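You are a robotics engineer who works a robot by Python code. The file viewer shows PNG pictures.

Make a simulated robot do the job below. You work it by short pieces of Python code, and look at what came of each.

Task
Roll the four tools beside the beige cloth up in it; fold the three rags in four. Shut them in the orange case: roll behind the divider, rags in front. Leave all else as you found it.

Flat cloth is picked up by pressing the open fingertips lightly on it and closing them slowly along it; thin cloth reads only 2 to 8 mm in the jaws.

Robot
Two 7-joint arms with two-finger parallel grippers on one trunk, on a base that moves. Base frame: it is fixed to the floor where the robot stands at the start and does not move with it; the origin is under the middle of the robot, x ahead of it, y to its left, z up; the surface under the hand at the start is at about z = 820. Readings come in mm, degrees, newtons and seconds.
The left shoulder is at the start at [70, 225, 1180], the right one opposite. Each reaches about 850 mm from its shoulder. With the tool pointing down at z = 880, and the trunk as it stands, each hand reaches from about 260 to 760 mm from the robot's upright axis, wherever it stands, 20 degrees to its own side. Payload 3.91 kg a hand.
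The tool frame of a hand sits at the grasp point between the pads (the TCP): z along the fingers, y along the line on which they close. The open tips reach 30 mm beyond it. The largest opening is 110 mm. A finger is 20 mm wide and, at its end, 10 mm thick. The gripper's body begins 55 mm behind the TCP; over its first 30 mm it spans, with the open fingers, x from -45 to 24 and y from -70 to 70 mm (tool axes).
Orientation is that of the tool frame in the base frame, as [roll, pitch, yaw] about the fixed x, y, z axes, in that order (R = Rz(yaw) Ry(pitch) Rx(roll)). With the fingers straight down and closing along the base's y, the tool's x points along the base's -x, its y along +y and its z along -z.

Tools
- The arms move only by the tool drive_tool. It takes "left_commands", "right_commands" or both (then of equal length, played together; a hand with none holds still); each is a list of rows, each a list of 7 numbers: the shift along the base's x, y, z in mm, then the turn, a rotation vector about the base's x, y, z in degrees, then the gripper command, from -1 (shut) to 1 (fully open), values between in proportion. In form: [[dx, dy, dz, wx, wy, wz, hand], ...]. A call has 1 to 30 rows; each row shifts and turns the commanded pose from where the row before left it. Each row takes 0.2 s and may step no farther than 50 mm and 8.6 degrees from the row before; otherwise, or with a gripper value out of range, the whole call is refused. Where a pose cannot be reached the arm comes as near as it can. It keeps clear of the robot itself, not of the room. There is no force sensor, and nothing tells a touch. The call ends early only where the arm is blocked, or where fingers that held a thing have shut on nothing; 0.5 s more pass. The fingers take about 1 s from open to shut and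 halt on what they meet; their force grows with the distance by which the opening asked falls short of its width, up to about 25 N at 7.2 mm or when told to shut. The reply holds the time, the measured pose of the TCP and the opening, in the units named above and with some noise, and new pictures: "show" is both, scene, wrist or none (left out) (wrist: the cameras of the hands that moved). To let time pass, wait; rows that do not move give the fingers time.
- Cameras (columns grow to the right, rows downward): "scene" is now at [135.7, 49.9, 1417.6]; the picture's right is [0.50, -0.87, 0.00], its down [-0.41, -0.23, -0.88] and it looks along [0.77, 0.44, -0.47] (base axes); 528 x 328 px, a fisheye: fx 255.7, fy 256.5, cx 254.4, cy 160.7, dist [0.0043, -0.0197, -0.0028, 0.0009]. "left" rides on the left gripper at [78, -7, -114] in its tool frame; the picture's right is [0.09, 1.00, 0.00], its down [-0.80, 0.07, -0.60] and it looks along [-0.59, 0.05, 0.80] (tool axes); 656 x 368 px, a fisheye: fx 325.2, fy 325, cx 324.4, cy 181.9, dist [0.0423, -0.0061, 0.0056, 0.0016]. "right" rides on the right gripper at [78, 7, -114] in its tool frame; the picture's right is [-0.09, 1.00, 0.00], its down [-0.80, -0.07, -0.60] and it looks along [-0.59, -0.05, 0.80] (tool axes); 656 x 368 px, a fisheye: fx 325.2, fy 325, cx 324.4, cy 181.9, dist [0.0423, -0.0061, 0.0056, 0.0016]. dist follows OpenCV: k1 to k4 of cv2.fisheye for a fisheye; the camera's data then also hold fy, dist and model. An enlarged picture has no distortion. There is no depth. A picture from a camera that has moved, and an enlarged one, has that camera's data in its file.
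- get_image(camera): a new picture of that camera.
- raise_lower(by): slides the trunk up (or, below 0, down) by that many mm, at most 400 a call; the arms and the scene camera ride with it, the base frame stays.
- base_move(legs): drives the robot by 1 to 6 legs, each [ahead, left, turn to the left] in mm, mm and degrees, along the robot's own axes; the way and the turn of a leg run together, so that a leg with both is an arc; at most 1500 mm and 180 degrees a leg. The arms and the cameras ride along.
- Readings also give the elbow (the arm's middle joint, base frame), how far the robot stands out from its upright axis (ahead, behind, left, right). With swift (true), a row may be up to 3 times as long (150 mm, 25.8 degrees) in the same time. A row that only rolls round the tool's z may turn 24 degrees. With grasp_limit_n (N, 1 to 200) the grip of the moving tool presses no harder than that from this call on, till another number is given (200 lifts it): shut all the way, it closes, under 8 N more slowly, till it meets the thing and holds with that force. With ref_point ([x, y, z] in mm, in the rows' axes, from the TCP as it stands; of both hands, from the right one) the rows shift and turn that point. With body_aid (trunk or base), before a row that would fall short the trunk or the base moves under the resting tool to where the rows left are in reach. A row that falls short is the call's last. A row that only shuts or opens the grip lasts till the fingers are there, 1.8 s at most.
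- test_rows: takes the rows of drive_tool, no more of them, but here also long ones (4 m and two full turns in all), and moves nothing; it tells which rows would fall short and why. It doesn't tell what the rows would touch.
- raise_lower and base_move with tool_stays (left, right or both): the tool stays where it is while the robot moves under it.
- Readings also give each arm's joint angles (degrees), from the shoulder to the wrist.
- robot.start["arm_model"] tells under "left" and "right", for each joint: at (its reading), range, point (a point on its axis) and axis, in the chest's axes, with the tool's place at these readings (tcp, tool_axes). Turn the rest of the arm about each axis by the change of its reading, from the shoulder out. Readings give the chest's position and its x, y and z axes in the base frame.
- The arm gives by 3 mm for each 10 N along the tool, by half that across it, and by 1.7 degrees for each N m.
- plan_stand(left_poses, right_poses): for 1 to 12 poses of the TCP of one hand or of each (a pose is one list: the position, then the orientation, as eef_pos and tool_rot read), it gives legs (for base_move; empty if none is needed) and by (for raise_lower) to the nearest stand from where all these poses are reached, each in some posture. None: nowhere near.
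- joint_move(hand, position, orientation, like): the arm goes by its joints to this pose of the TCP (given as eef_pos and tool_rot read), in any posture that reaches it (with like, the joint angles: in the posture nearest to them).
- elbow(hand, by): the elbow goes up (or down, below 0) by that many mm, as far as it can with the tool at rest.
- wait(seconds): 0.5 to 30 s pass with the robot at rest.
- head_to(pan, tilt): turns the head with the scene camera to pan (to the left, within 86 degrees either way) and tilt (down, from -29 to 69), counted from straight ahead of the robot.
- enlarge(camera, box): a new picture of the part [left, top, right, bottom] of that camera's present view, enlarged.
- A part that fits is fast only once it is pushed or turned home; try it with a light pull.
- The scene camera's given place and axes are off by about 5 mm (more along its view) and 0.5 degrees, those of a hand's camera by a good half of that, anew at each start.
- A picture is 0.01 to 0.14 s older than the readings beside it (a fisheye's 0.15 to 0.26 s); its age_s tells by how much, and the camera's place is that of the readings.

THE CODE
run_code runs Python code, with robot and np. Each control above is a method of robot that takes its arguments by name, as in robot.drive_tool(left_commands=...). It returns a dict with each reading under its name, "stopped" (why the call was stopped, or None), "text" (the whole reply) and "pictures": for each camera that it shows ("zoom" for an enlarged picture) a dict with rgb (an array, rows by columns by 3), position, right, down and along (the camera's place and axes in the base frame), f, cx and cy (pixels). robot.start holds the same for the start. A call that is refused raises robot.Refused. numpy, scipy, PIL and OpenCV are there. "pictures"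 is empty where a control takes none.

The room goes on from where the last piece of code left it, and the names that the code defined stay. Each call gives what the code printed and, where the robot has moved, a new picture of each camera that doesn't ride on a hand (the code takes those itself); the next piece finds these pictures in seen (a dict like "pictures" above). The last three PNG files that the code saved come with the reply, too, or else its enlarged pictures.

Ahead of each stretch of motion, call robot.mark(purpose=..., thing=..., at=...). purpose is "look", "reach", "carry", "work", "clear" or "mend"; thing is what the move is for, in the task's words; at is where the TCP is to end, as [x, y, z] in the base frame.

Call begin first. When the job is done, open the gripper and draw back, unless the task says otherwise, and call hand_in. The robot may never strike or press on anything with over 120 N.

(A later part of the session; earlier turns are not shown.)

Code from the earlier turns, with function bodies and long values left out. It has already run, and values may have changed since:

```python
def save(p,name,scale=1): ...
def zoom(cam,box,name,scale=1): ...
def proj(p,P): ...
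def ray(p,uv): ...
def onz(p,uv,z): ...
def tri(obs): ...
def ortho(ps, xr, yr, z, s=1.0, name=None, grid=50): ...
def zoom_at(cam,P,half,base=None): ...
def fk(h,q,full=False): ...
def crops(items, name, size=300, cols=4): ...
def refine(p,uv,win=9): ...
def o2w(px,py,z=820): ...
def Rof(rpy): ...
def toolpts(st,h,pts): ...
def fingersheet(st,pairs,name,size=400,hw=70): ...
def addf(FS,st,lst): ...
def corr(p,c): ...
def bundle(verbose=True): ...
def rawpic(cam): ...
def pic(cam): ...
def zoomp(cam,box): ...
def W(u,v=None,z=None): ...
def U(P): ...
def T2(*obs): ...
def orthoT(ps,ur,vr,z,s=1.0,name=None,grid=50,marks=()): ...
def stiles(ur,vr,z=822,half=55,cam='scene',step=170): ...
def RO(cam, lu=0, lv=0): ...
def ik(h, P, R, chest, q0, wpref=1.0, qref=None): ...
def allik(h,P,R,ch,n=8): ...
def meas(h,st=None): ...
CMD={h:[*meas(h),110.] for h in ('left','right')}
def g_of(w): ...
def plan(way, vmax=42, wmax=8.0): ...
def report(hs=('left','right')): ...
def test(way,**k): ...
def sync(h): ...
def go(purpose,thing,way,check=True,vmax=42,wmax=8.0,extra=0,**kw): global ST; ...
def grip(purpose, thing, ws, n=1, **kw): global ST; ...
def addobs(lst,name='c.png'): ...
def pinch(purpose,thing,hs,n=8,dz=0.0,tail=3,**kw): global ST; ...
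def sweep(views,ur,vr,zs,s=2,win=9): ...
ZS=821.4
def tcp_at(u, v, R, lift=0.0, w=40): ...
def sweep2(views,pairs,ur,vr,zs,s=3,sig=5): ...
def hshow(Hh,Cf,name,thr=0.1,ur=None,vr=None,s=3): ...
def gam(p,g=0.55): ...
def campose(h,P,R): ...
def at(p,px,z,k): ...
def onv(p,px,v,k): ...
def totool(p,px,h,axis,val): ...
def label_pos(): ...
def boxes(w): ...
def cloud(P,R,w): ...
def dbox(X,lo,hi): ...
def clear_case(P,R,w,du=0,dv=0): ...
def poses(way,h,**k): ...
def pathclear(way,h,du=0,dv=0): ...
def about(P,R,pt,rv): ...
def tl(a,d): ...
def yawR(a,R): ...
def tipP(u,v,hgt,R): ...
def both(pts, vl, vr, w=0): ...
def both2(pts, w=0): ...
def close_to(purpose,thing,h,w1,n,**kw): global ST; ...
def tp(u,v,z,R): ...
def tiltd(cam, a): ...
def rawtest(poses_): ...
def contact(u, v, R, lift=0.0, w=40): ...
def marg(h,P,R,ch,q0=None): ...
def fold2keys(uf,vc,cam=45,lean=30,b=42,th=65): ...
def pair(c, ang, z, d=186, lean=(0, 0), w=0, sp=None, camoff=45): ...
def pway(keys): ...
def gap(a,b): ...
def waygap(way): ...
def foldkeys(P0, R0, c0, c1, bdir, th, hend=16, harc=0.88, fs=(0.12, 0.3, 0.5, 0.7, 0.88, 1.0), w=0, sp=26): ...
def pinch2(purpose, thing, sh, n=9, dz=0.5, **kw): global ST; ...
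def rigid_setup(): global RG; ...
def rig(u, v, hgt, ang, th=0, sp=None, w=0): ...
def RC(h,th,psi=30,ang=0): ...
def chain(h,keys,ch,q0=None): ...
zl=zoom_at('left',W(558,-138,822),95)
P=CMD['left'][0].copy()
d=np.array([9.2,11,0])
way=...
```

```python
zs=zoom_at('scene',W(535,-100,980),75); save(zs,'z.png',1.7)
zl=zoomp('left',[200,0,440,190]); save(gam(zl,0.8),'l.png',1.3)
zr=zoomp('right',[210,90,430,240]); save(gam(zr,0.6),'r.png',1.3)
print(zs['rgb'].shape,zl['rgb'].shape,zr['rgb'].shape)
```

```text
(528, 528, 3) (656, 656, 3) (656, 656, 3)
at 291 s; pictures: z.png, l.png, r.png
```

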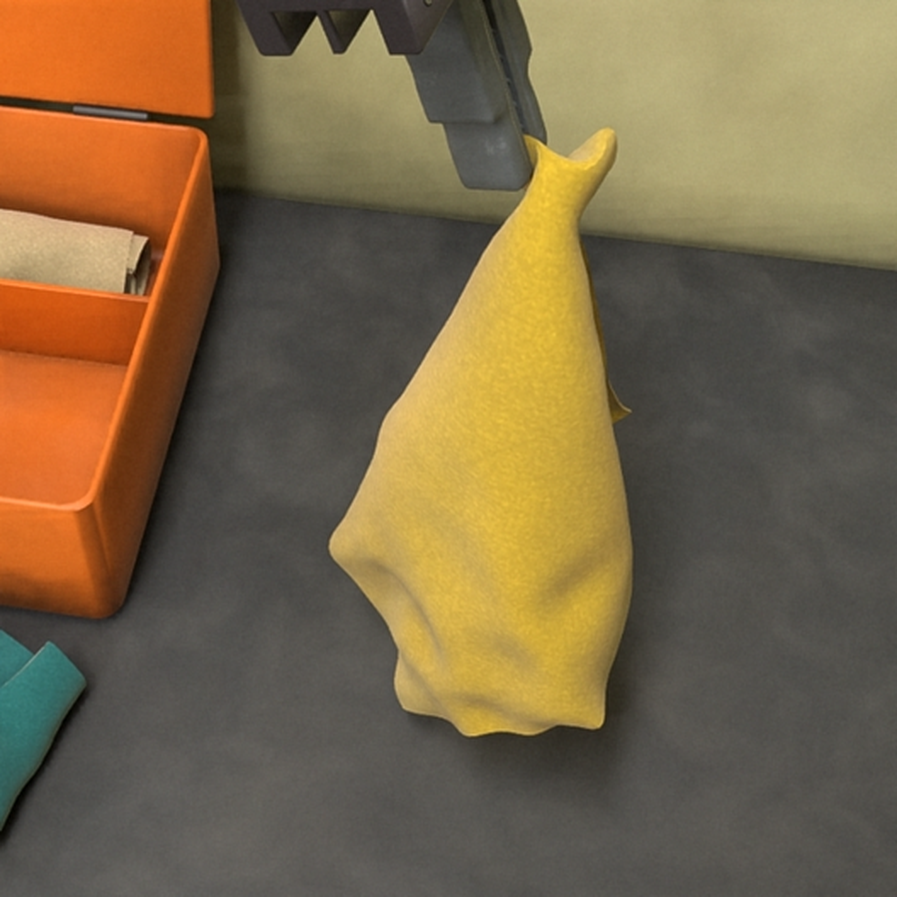

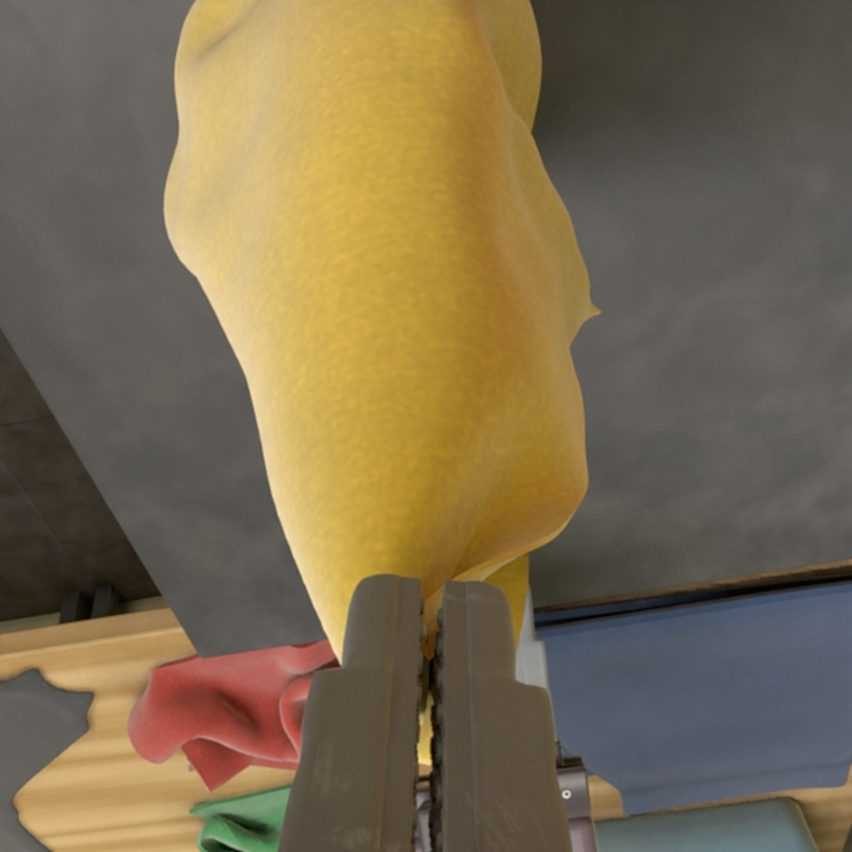

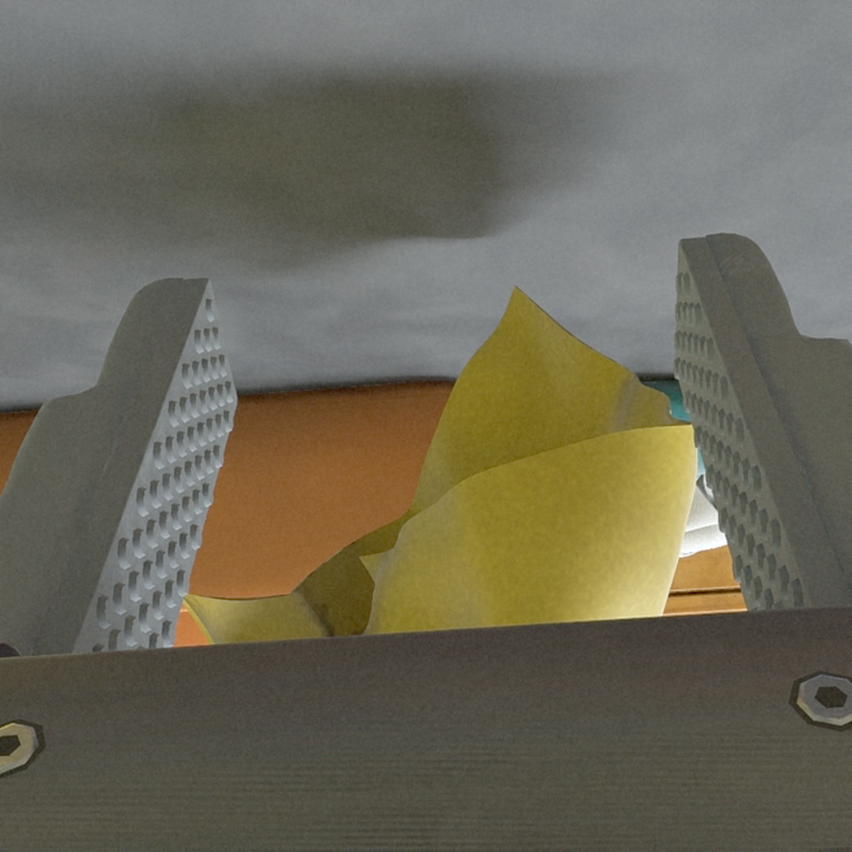

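```python
ST=robot.wait(seconds=6)
zs=zoom_at('scene',W(535,-100,980),75); save(zs,'z.png',1.7)
zl=zoomp('left',[200,0,440,190]); save(gam(zl,0.8),'l.png',1.3)
zr=zoomp('right',[210,90,430,240]); save(gam(zr,0.6),'r.png',1.3)
```

```text
at 298 s; pictures: scene, z.png, l.png, r.png
```

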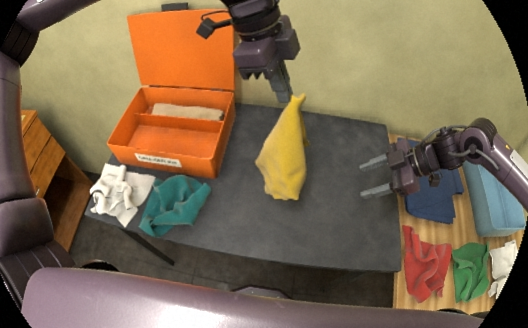

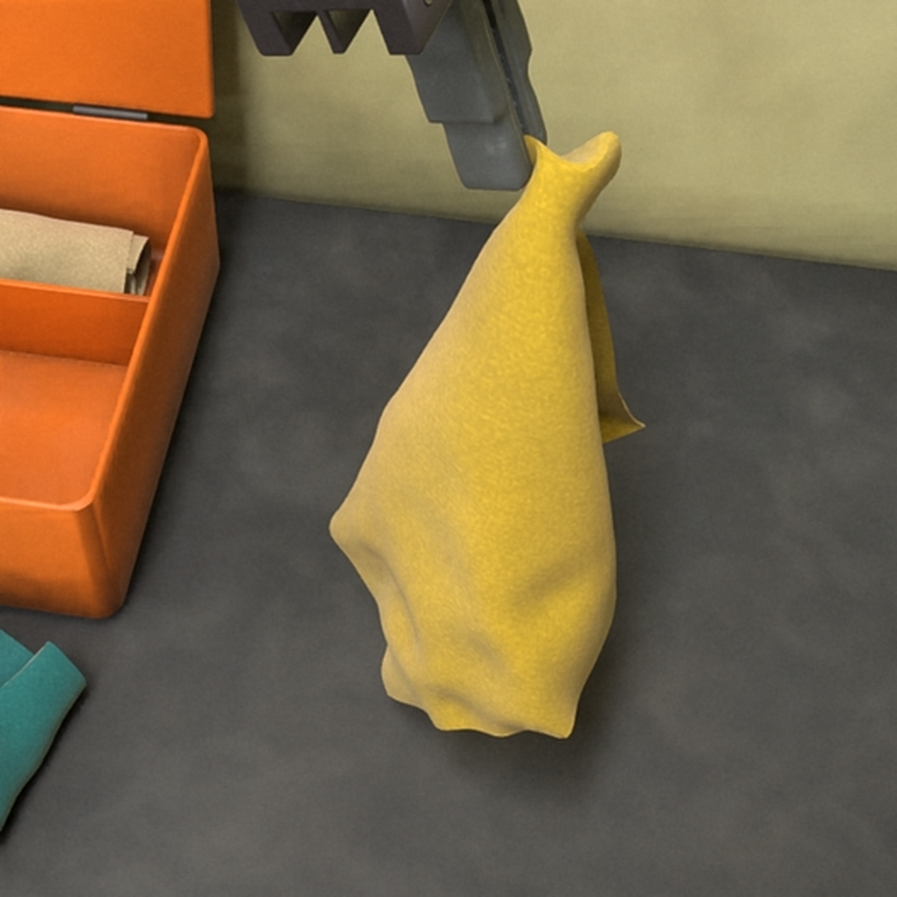

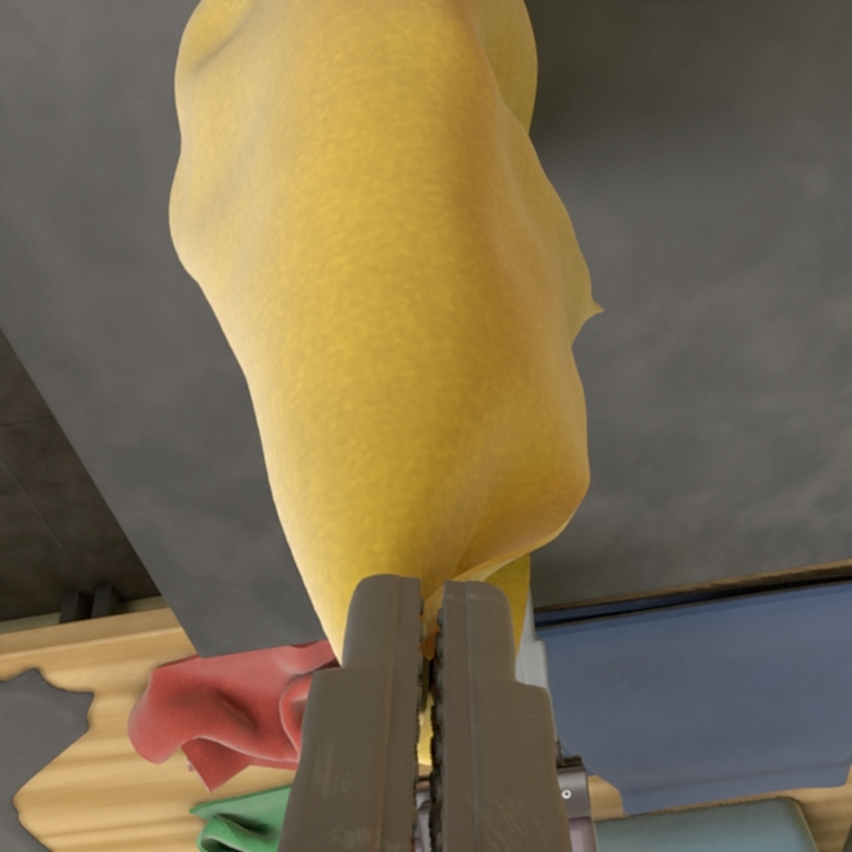

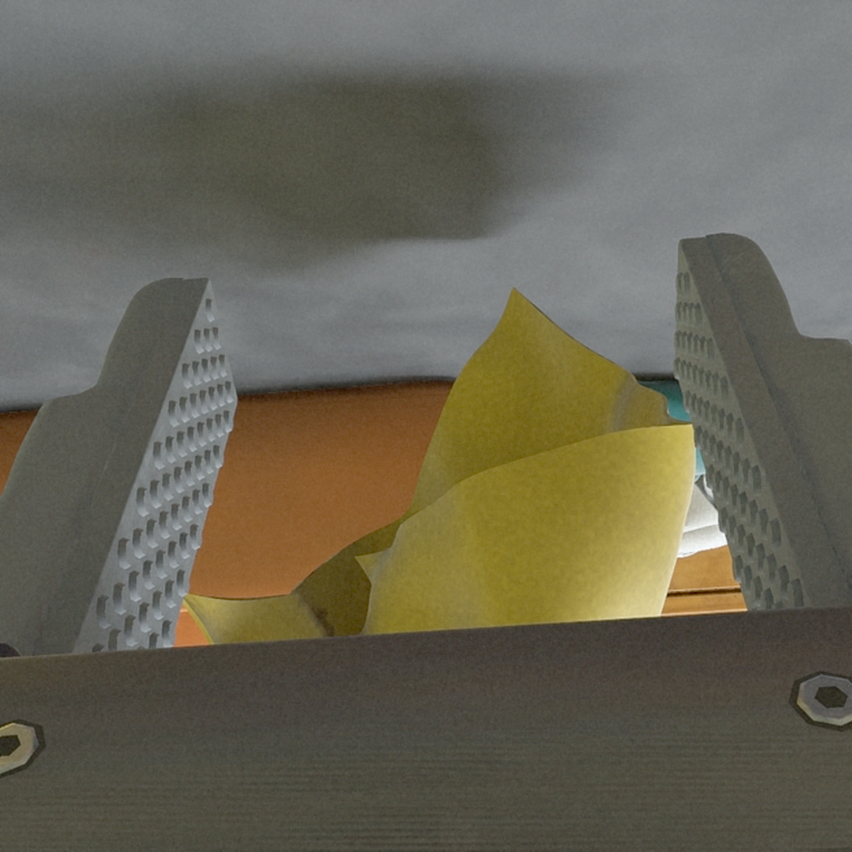

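```python
k=1.3
for obs in ([(zs,(645/1.7,427/1.7)),(zr,(183/k,595/k))],[(zl,(604/k,310/k)),(zr,(183/k,595/k))],[(zs,(645/1.7,427/1.7)),(zl,(604/k,310/k))],[(zl,(604/k,310/k)),(zr,(357/k,555/k))]):
    X,e=tri(obs); print(U(X).round(0),e)
for q in ((568,737),(500,737),(440,728),(330,527)):
    X,e=tri([(zs,np.array(q)/1.7),(zr,(513/k,289/k))]); print(q,U(X).round(0),e)
```

```text
[ 587. -183.  949.] [0.9, 0.9]
[ 589. -182.  949.] [1.9, 1.9]
[ 591. -184.  947.] [0.5, 0.5]
[ 568. -180.  945.] [23.5, 23.5]
(568, 737) [ 492. -169.  865.] [10.6, 10.6]
(500, 737) [ 493. -140.  853.] [10.1, 10.1]
(440, 728) [ 495. -114.  842.] [7.6, 7.6]
(330, 527) [533. -61. 850.] [40.5, 40.5]
at 298 s; pictures: none, as the robot has not moved
```

```python
import cv2
def ymask(p):
    a=p['rgb'].astype(int); return (a[...,0]>a[...,2]*1.5+8)&(a[...,1]>a[...,0]*0.68)&(a[...,1]>a[...,2]*1.4+5)&(a[...,0]>45)
out=[]
for i in range(8):
    zl=zoomp('left',[300,30,420,130]); zr=zoomp('right',[240,170,320,225])
    m=cv2.morphologyEx(ymask(zl).astype('u1'),cv2.MORPH_OPEN,np.ones((3,3))); ys,xs=np.nonzero(m); j=xs.argmax(); a=(xs[j],ys[j])
    m=cv2.morphologyEx(ymask(zr).astype('u1'),cv2.MORPH_OPEN,np.ones((3,3))); ys,xs=np.nonzero(m); j=xs.argmin(); b=(xs[j],ys[j])
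    X,e=tri([(zl,a),(zr,b)]); print(a,b,U(X).round(0),e); ST=robot.wait(seconds=0.5)
save(gam(zl,0.8),'l.png',1); save(gam(zr,0.6),'r.png',1)
```

```text
(np.int64(655), np.int64(609)) (np.int64(130), np.int64(433)) [ 603. -253.  981.] [40.6, 40.6]
(np.int64(655), np.int64(609)) (np.int64(129), np.int64(436)) [ 603. -253.  981.] [40.5, 40.5]
(np.int64(655), np.int64(610)) (np.int64(125), np.int64(451)) [ 603. -252.  982.] [40.1, 40.1]
(np.int64(655), np.int64(610)) (np.int64(125), np.int64(451)) [ 603. -252.  982.] [40.0, 40.0]
(np.int64(655), np.int64(610)) (np.int64(129), np.int64(436)) [ 603. -253.  981.] [40.5, 40.5]
(np.int64(655), np.int64(610)) (np.int64(130), np.int64(433)) [ 603. -253.  981.] [40.6, 40.6]
(np.int64(655), np.int64(610)) (np.int64(126), np.int64(447)) [ 603. -252.  982.] [40.2, 40.2]
(np.int64(655), np.int64(610)) (np.int64(125), np.int64(451)) [ 603. -252.  982.] [40.0, 40.0]
at 302 s; pictures: scene, l.png, r.png
```

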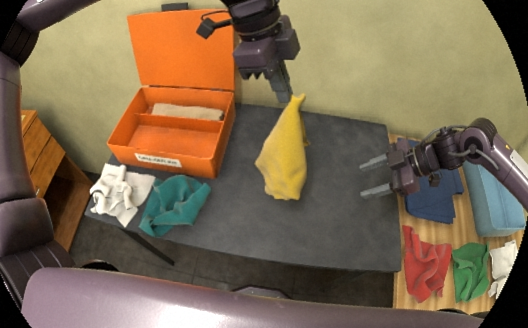

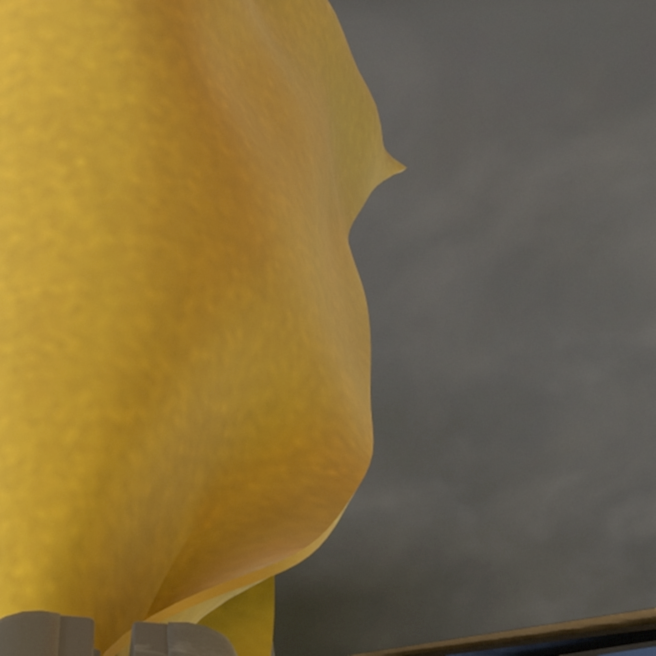

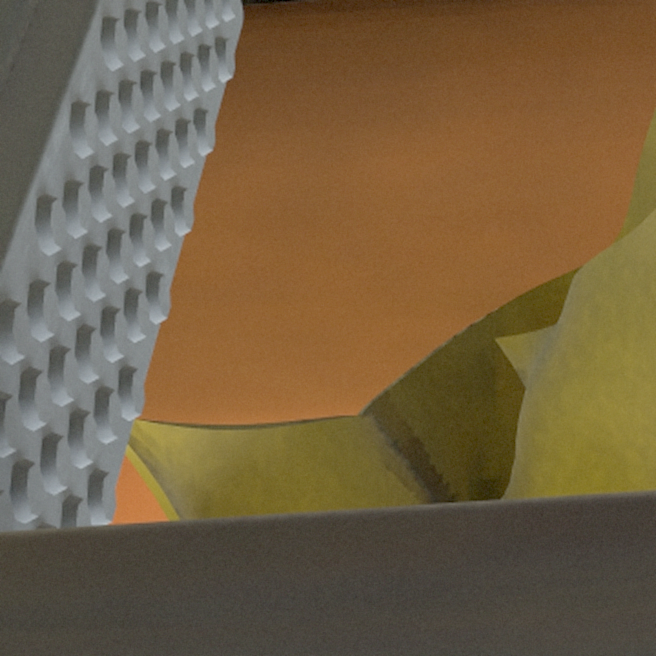

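```python
zs=zoom_at('scene',W(580,-165,970),25); zr=zoomp('right',[240,160,330,225]); zl=zoomp('left',[320,10,400,110])
save(zs,'z.png',1.6); save(gam(zr,0.6),'r.png',1.3); save(gam(zl,0.8),'l.png',1.3)
```

```text
at 302 s; pictures: z.png, r.png, l.png
```

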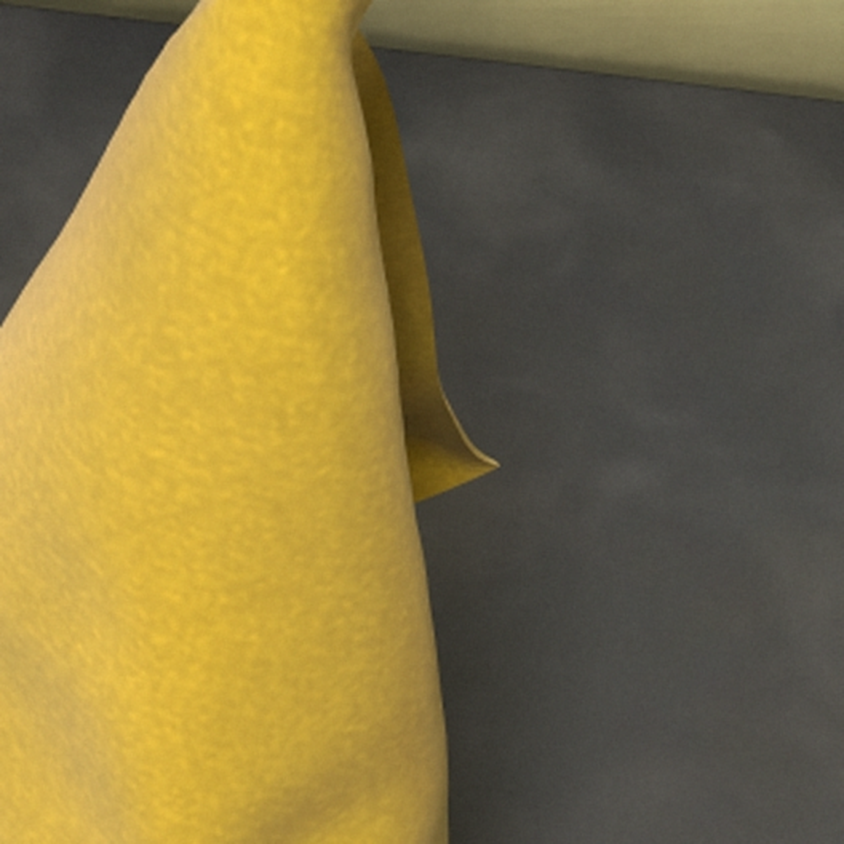

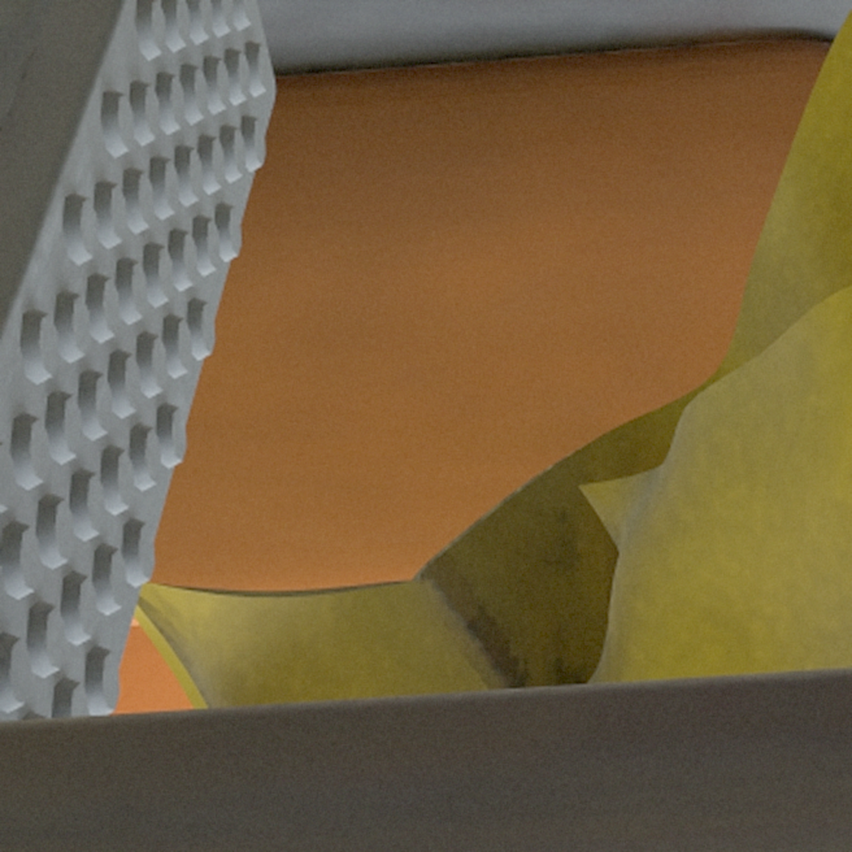

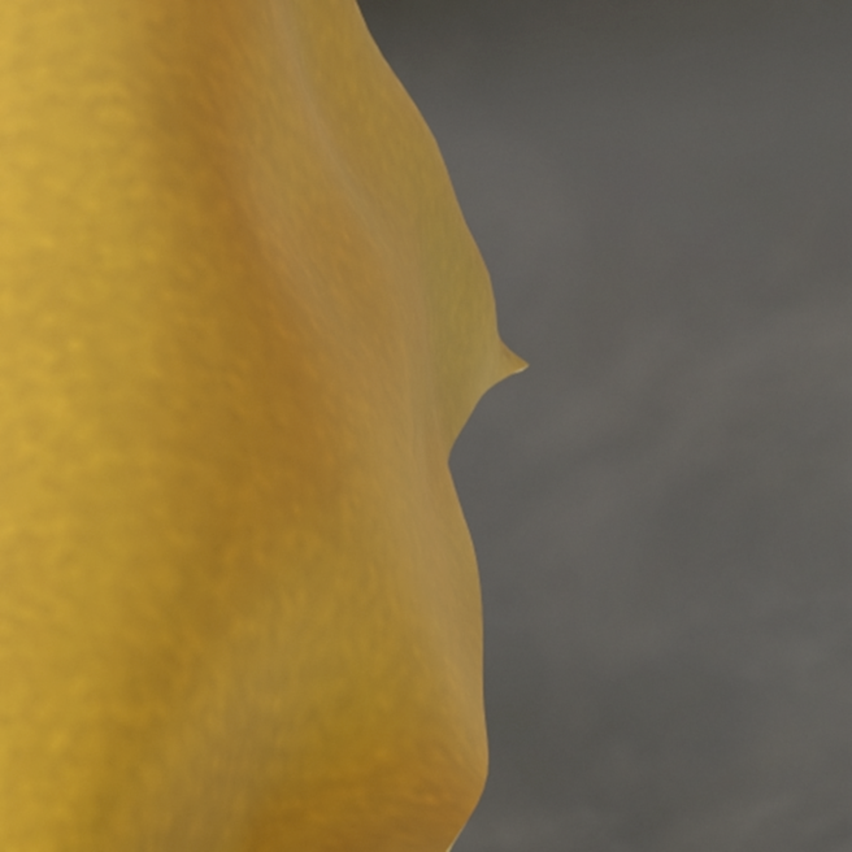

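```python
def curve3(pa,A_,ka,pb,B_,kb):
    B_=np.array(B_,float); D=np.vstack([np.linspace(B_[i],B_[i+1],25) for i in range(len(B_)-1)])
    for a in A_:
        best=min(((tri([(pa,np.array(a)/ka),(pb,d/kb)]),d) for d in D),key=lambda r:r[0][1][0])
        print(a,best[1].round(0),U(best[0][0]).round(0),best[0][1][0])
curve3(zs,[(499,465),(460,482),(416,501)],1.6,zr,[(120,580),(150,584),(260,594),(415,578),(480,520),(600,436),(720,370)],1.3)
print()
curve3(zs,[(470,440),(445,395),(432,310),(415,210)],1.6,zl,[(528,365),(490,388),(465,425),(449,460),(470,530),(483,620),(487,760)],1.3)
curve3(zs,[(470,440),(445,395)],1.6,zr,[(120,590),(160,645),(205,708),(260,800)],1.3)
print()
curve3(zr,[(260,594),(415,578),(480,520),(600,436),(720,370)],1.3,zl,[(528,365),(500,340),(490,280),(465,220),(435,140),(380,50),(358,0)],1.3)
```

```text
(499, 465) [120. 580.] [ 590. -182.  949.] 1.0
(460, 482) [164. 585.] [ 587. -175.  948.] 0.0
(416, 501) [242. 592.] [ 581. -167.  948.] 0.1

(470, 440) [496. 384.] [ 586. -175.  961.] 0.2
(445, 395) [463. 429.] [ 580. -167.  981.] 0.0
(432, 310) [467. 521.] [ 577. -161. 1006.] 0.0
(415, 210) [483. 620.] [ 575. -154. 1032.] 0.1
(470, 440) [258. 796.] [ 578. -173.  969.] 0.8
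(445, 395) [255. 792.] [ 583. -167.  970.] 4.2

(260, 594) [442. 160.] [ 583. -153.  946.] 0.0
(415, 578) [359.   2.] [ 572. -133.  942.] 2.0
(480, 520) [358.   0.] [ 568. -135.  936.] 6.1
(600, 436) [359.   2.] [ 561. -138.  929.] 13.5
(720, 370) [358.   0.] [ 554. -140.  924.] 20.6
at 302 s; pictures: none, as the robot has not moved
```

```python
def Rzy(z,y):
    z=np.array(z,float); z/=np.linalg.norm(z); y=np.array(y,float); y-=z*(y@z); y/=np.linalg.norm(y); return np.array([np.cross(y,z),y,z]).T
R=Rzy((-0.24,0.95,-0.2),(-0.96,-0.27,-0.08)); print(R.round(2))
tip=np.array([582.,-152.5,958]); Pg=tip-30*R[:,2]
way={'right':[(Pg-95*R[:,2]+[-10,0,-5],R,40),(Pg-42*R[:,2],R,38,25)]}
pathclear(way,'right',-2,-2)
go("reach","yellow rag",way)
zr=zoomp('right',[200,60,450,240]); save(gam(zr,0.6),'r.png',1.4)
zs=zoom_at('scene',W(580,-175,970),32); save(zs,'z.png',1.6)
```

```text
[[ 0.13 -0.96 -0.24]
 [-0.17 -0.26  0.95]
 [-0.98 -0.08 -0.2 ]]
{'front': 256.2, 'rear': 281.9, 'right': 240.1, 'left': 563.4, 'div': 256.7, 'floor': 272.4, 'lid': 284.9, 'wall': 135.2, 'table': 74.4}
8 rows: every row is in reach
right: at [ 601.3 -220.9  971.7] err [ 2.1 -0.  -0.7] roterr [ 0.2  0.  -0.1] width 39.5 q [74, 44, -96, 73, -30, 67, 36] elbow [ 363. -550. 1168.]
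t 304.1 chest z 1235.0 stopped: None
at 305 s; pictures: scene, r.png, z.png
```

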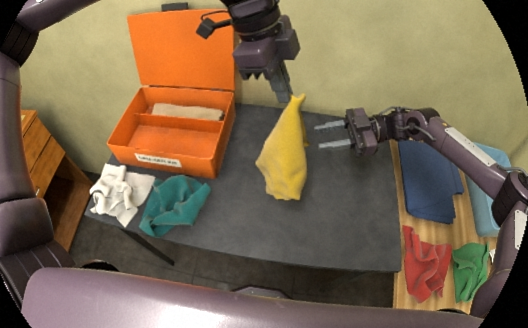

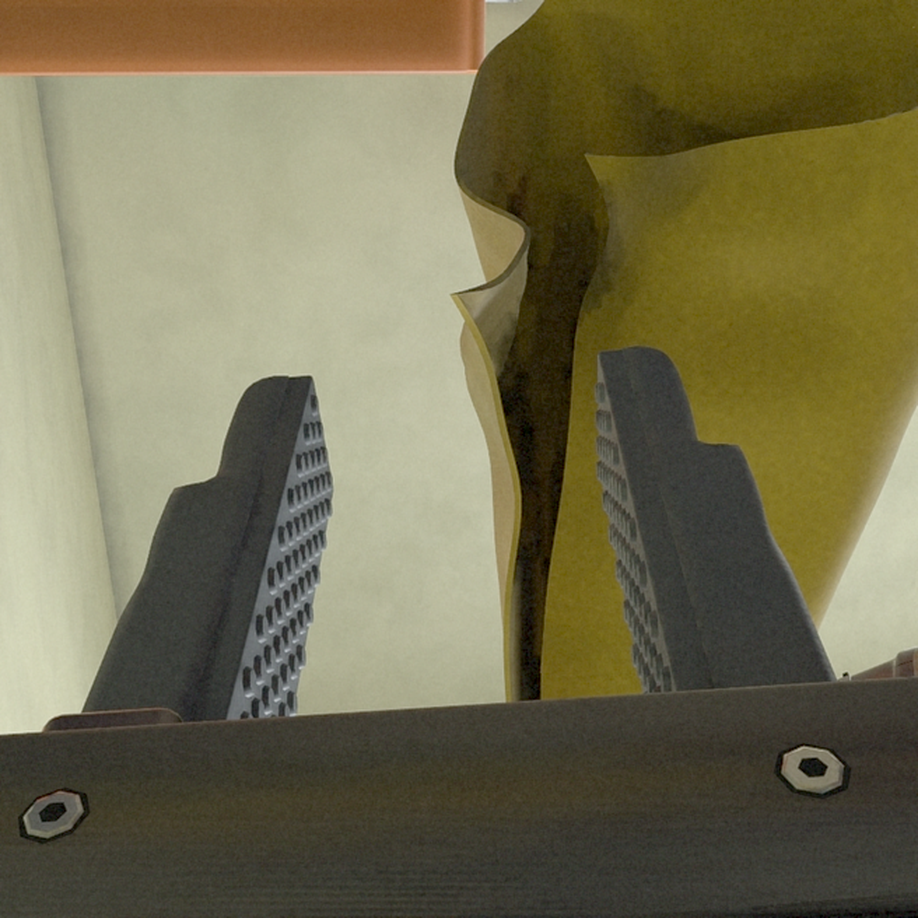

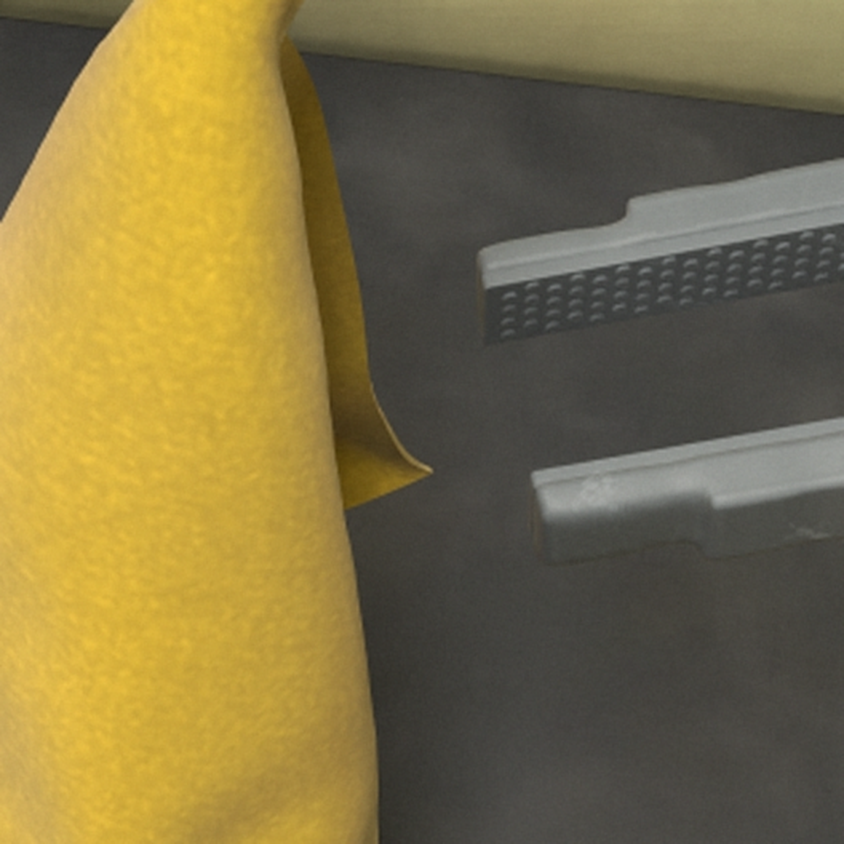

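```python
go("reach","yellow rag",{'right':[(Pg+[-2,0,-1],R,32,16)]})
zr=zoomp('right',[200,60,450,240]); save(gam(zr,0.6),'r.png',1.4)
zs=zoom_at('scene',W(580,-175,970),32); save(zs,'z.png',1.6)
```

```text
3 rows: every row is in reach
right: at [ 588.8 -181.1  962.3] err [ 1.6 -0.1 -0.7] roterr [ 0.2  0.2 -0.2] width 32.3 q [70, 42, -93, 76, -29, 61, 37] elbow [ 366. -541. 1154.]
t 306.2 chest z 1235.0 stopped: None
at 306 s; pictures: scene, r.png, z.png
```

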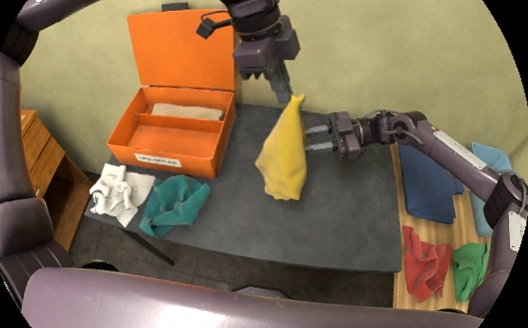

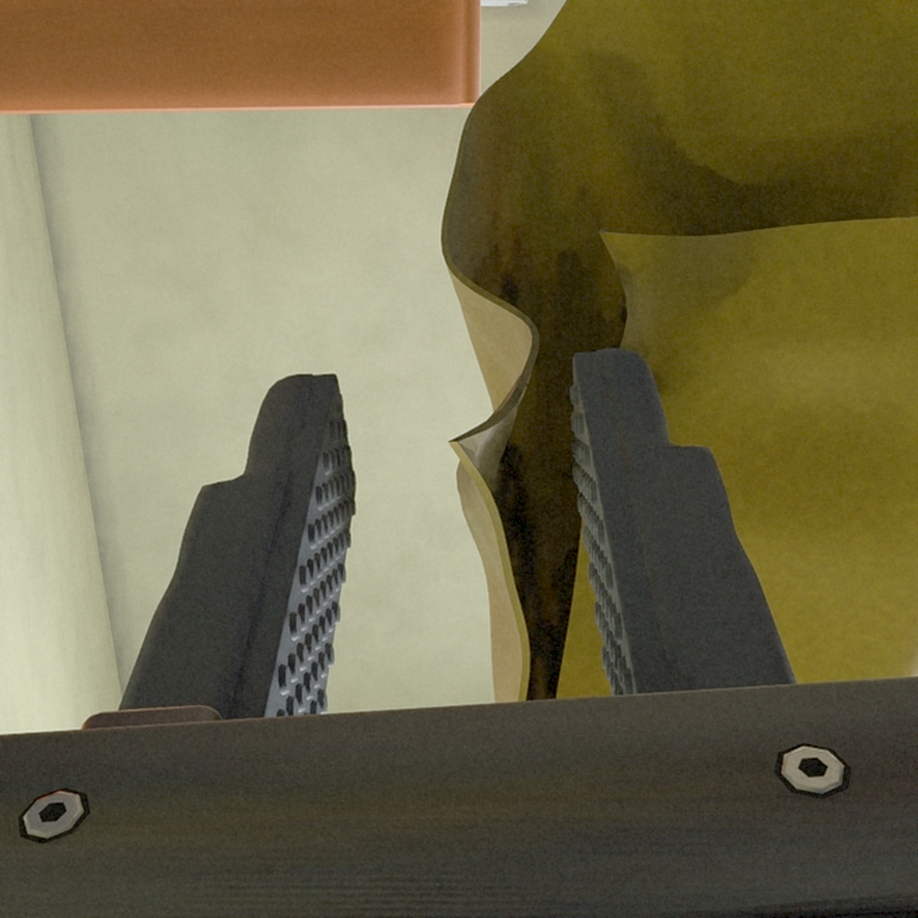

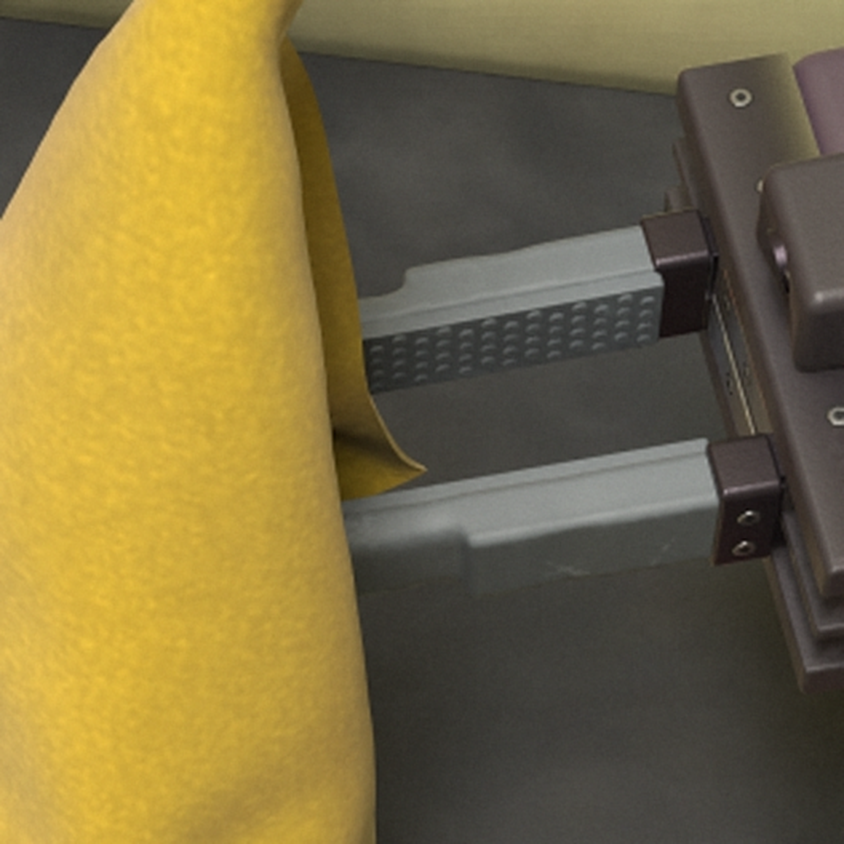

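```python
grip("reach","yellow rag",{'right':0},n=1)
save(gam(zoomp('right',[200,60,450,240]),0.6),'r.png',1.2)
qL=np.array([101,33,-110,114,-74,2,99.]); qR=np.array([103,34,-114,94,-72,10,29.])
for bu in (-35,-5):
  for bv in (-132,):
    ch=(bu,bv,1235,0)
    for nm,path in (('start right',((-270,225,0),(-170,150,0),(-55,78,0),(-170,12,20))),('start left',((0,225,0),(-100,150,0),(-210,78,0),(-95,12,-20)))):
        for cam in (180,160):
            L=[(tipP(322,v,hh,RO(cam,0,ln)),RO(cam,0,ln)) for v,hh,ln in path]; Rr=[(tipP(534,v,hh,RO(0,0,ln)),RO(0,0,ln)) for v,hh,ln in path]
            print(bu,nm,cam,'| L',chain('left',L,ch,qL),'| R',chain('right',Rr,ch,qR))
        L=[(tipP(534,v,hh,RO(0,0,ln)),RO(0,0,ln)) for v,hh,ln in path]; Rr=[(tipP(322,v,hh,RO(-160,0,ln)),RO(-160,0,ln)) for v,hh,ln in path]
        print(bu,nm,'CW','| L',chain('left',L,ch,qL),'| R',chain('right',Rr,ch,qR))
```

```text
right: at [ 588.9 -180.8  962.4] err [ 1.7  0.2 -0.6] roterr [ 0.2  0.2 -0.2] width 1.9 q [70, 41, -93, 76, -29, 61, 37] elbow [ 366. -541. 1154.]
t 307.2 chest z 1235.0 stopped: None
-35 start right 180 | L NO500@5 NO540@5 NO160@7 NO430@5 | R 16@3 18@5 2@2 26@5
-35 start right 160 | L 0@7 0@7 10@7 4@7 | R 16@3 18@5 2@2 26@5
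-35 start right CW | L NO260@2 12@2 18@5 NO390@2 | R 13@5 3@7 1@7 24@5
-35 start left 180 | L NO90@5 NO420@5 NO420@5 16@7 | R NO260@2 13@2 18@5 NO410@2
-35 start left 160 | L 13@5 3@7 1@7 24@5 | R NO260@2 13@2 18@5 NO410@2
-35 start left CW | L 16@3 18@5 3@2 26@5 | R 0@7 0@7 10@7 3@2
-5 start right 180 | L NO690@5 NO730@5 NO310@7 NO620@5 | R 16@5 19@5 8@2 27@5
-5 start right 160 | L NO40@5 NO70@7 5@7 0@7 | R 16@5 19@5 8@2 27@5
-5 start right CW | L NO140@2 17@2 19@5 NO250@2 | R 9@4 0@7 0@7 22@4
-5 start left 180 | L NO250@5 NO600@5 NO600@5 13@7 | R NO130@2 17@2 19@5 NO270@2
-5 start left 160 | L 9@4 0@7 0@7 22@4 | R NO130@2 17@2 19@5 NO270@2
-5 start left CW | L 17@5 19@5 9@2 27@5 | R NO40@5 NO70@5 5@7 0@7
at 307 s; pictures: scene, r.png
```

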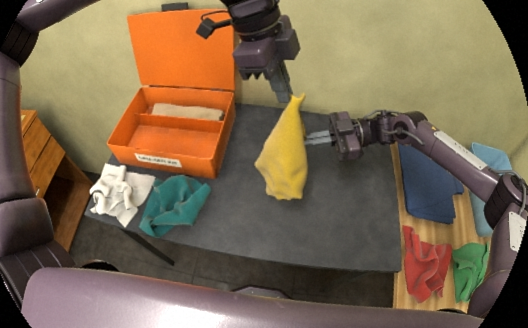

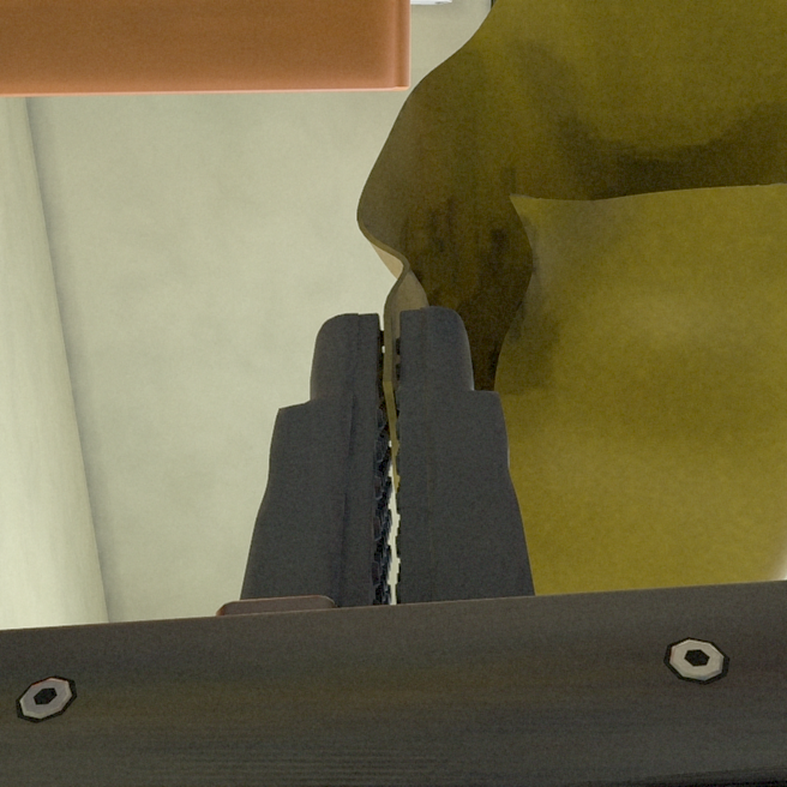

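```python
robot.mark(purpose="mend",thing="yellow rag",at=[round(float(x),1) for x in W(CMD['right'][0]+[-106,0,0])])
ST=robot.base_move(legs=[[-106,0,0]]); print(ST['stopped'],U(ST['chest position'])); sync('left'); sync('right')
def K(u,v,hh,R,w=0,sp=None): return (tipP(u,v,hh,R),R,w,sp)
def RD(cam,az,a):
    # camera side cam when upright; fingers then lean by a toward azimuth az
    return RO(cam,a*np.cos(np.radians(az)),a*np.sin(np.radians(az)))
way={'right':[K(495,-185,185,RD(-68,112,50),0,30),K(515,-190,250,RD(-52,128,20),0,30),K(520,-190,296,RD(-45,135,0),0,26)],
     'left':[K(425,-75,290,RD(60,-70,26)),K(405,-65,250,RD(45,-55,34)),K(420,-90,195,RD(30,-45,44))]}
waygap(way); test(way)
for a,b in zip(poses(way,'left'),poses(way,'right')): print(round(np.linalg.norm(a[0]+30*a[1][:,2]-b[0]-30*b[1][:,2])),end=' ')
```

```text
None [ -29.49567962 -133.00396567 1235.        ]
hand gap 143.9
11 rows: every row is in reach
180 174 171 167 163 163 165 166 165 166 174
at 310 s; pictures: scene
```

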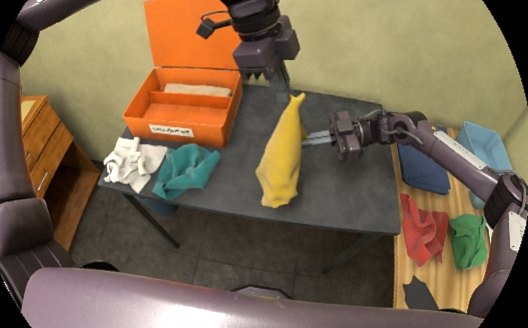

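```python
go("mend","yellow rag",way)
ST=robot.wait(seconds=1)
save(zoom_at('scene',W(470,-140,980),70),'z.png',1.7)
save(gam(pic('left'),0.7),'l.png',1.3); save(gam(pic('right'),0.7),'r.png',1.3)
```

```text
11 rows: every row is in reach
right: at [ 519.9 -189.6 1147.8] err [-0.1  0.4  0.4] roterr [-0.  -0.1 -0.2] width 1.9 q [135, 4, -131, 75, -67, 52, 20] elbow [ 259. -362. 1437.]
left: at [ 405.5  -75.5 1038.5] err [ 0.2 -0.2  0.5] roterr [-0.1 -0.  -0.1] width 2.3 q [111, 56, -113, 135, -40, -19, 13] elbow [ 211.  329. 1294.]
t 315.3 chest z 1234.3 stopped: None
at 317 s; pictures: scene, z.png, l.png, r.png
```

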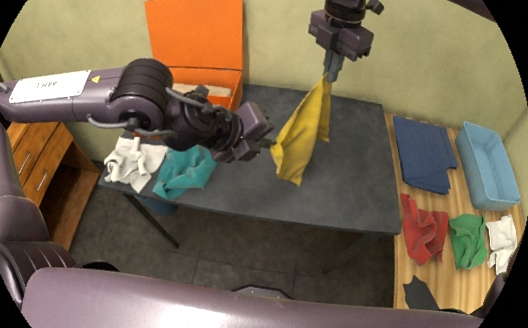

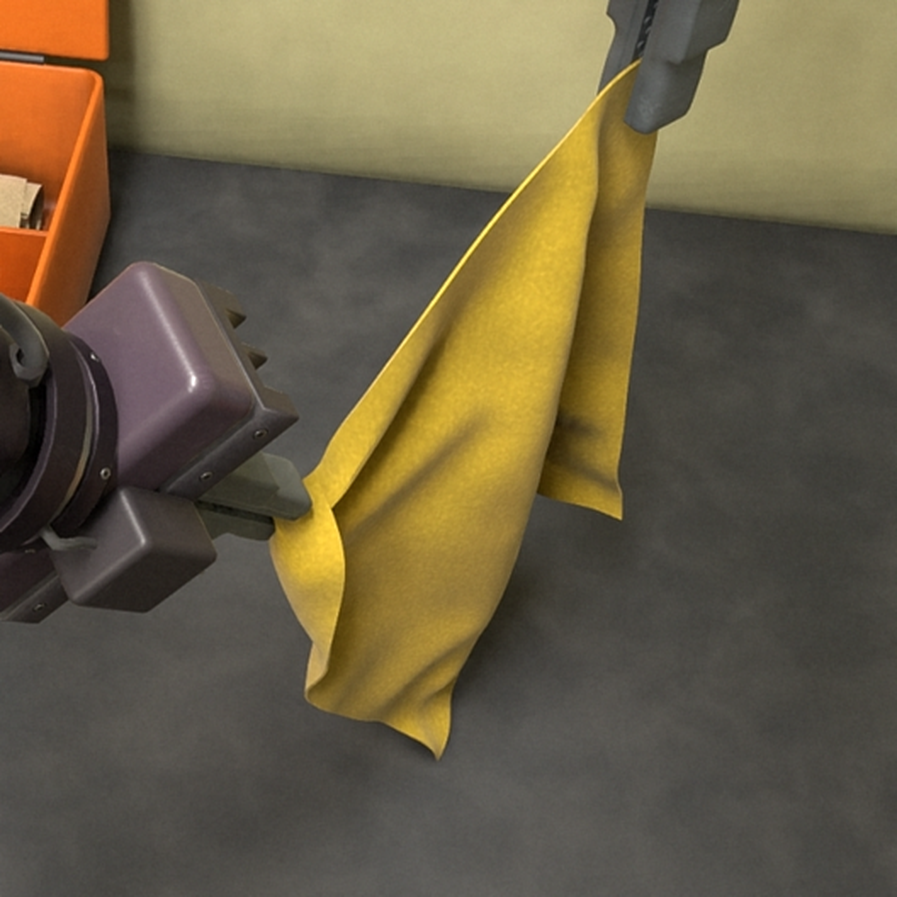

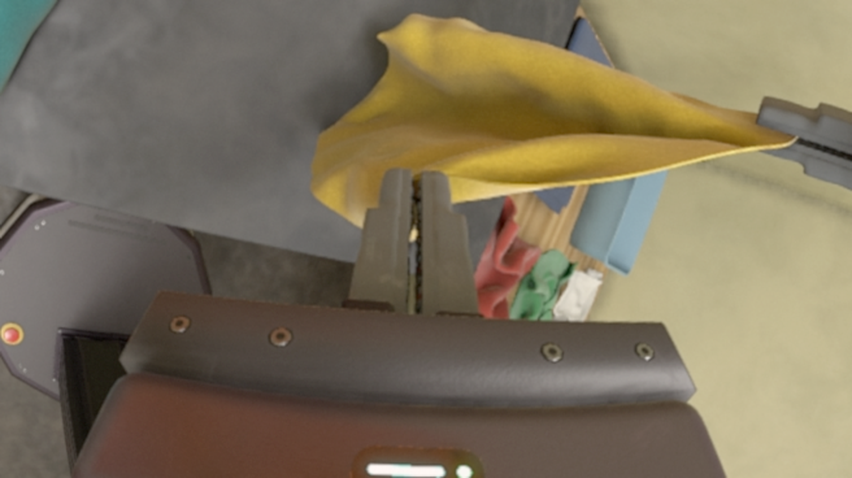

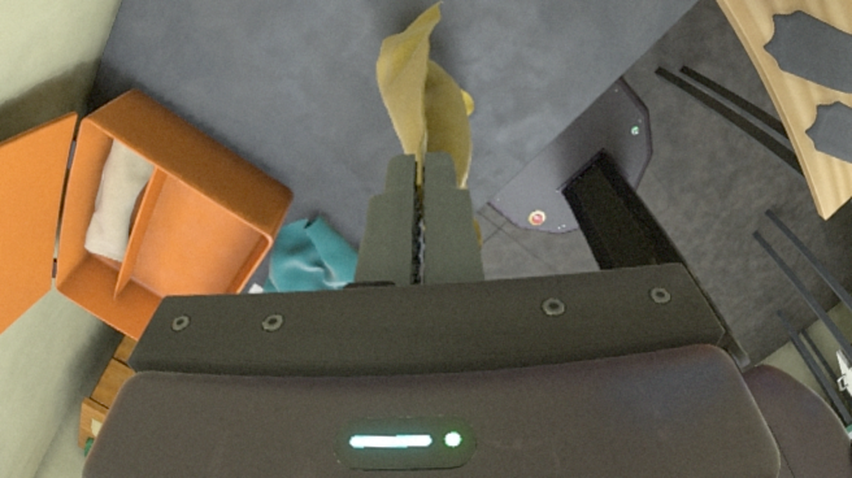

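```python
grip("mend","yellow rag",{'left':22},n=1)
way={'left':[K(395,-65,200,RD(15,-45,48),36,25),K(385,-50,135,RD(-45,-45,62),40)]}
pathclear(way,'left',-2,-2)
go("mend","yellow rag",way)
ST=robot.wait(seconds=2)
zs=zoom_at('scene',W(490,-150,960),55); save(zs,'z.png',1.7)
pl=pic('left'); save(gam(pl,0.7),'l.png',1.5); save(gam(pic('right'),0.7),'r.png',1.3)
```

```text
left: at [ 404.9  -75.5 1038.8] err [-0.4 -0.2  0.8] roterr [-0.2  0.  -0.1] width 22.4 q [111, 56, -113, 136, -40, -19, 13] elbow [ 211.  329. 1294.]
t 317.9 chest z 1234.3 stopped: None
{'front': 144.1, 'rear': 371.7, 'right': 144.1, 'left': 359.0, 'div': 296.8, 'floor': 187.5, 'lid': 378.1, 'wall': 401.2, 'table': 128.2}
10 rows: every row is in reach
left: at [366.4 -31.4 971. ] err [ 0.1 -0.1  0.5] roterr [-0.1  0.1  0. ] width 39.1 q [18, 79, -57, 140, -2, -20, -121] elbow [  70.  384. 1167.]
t 321.9 chest z 1234.9 stopped: None
at 324 s; pictures: scene, z.png, l.png, r.png
```

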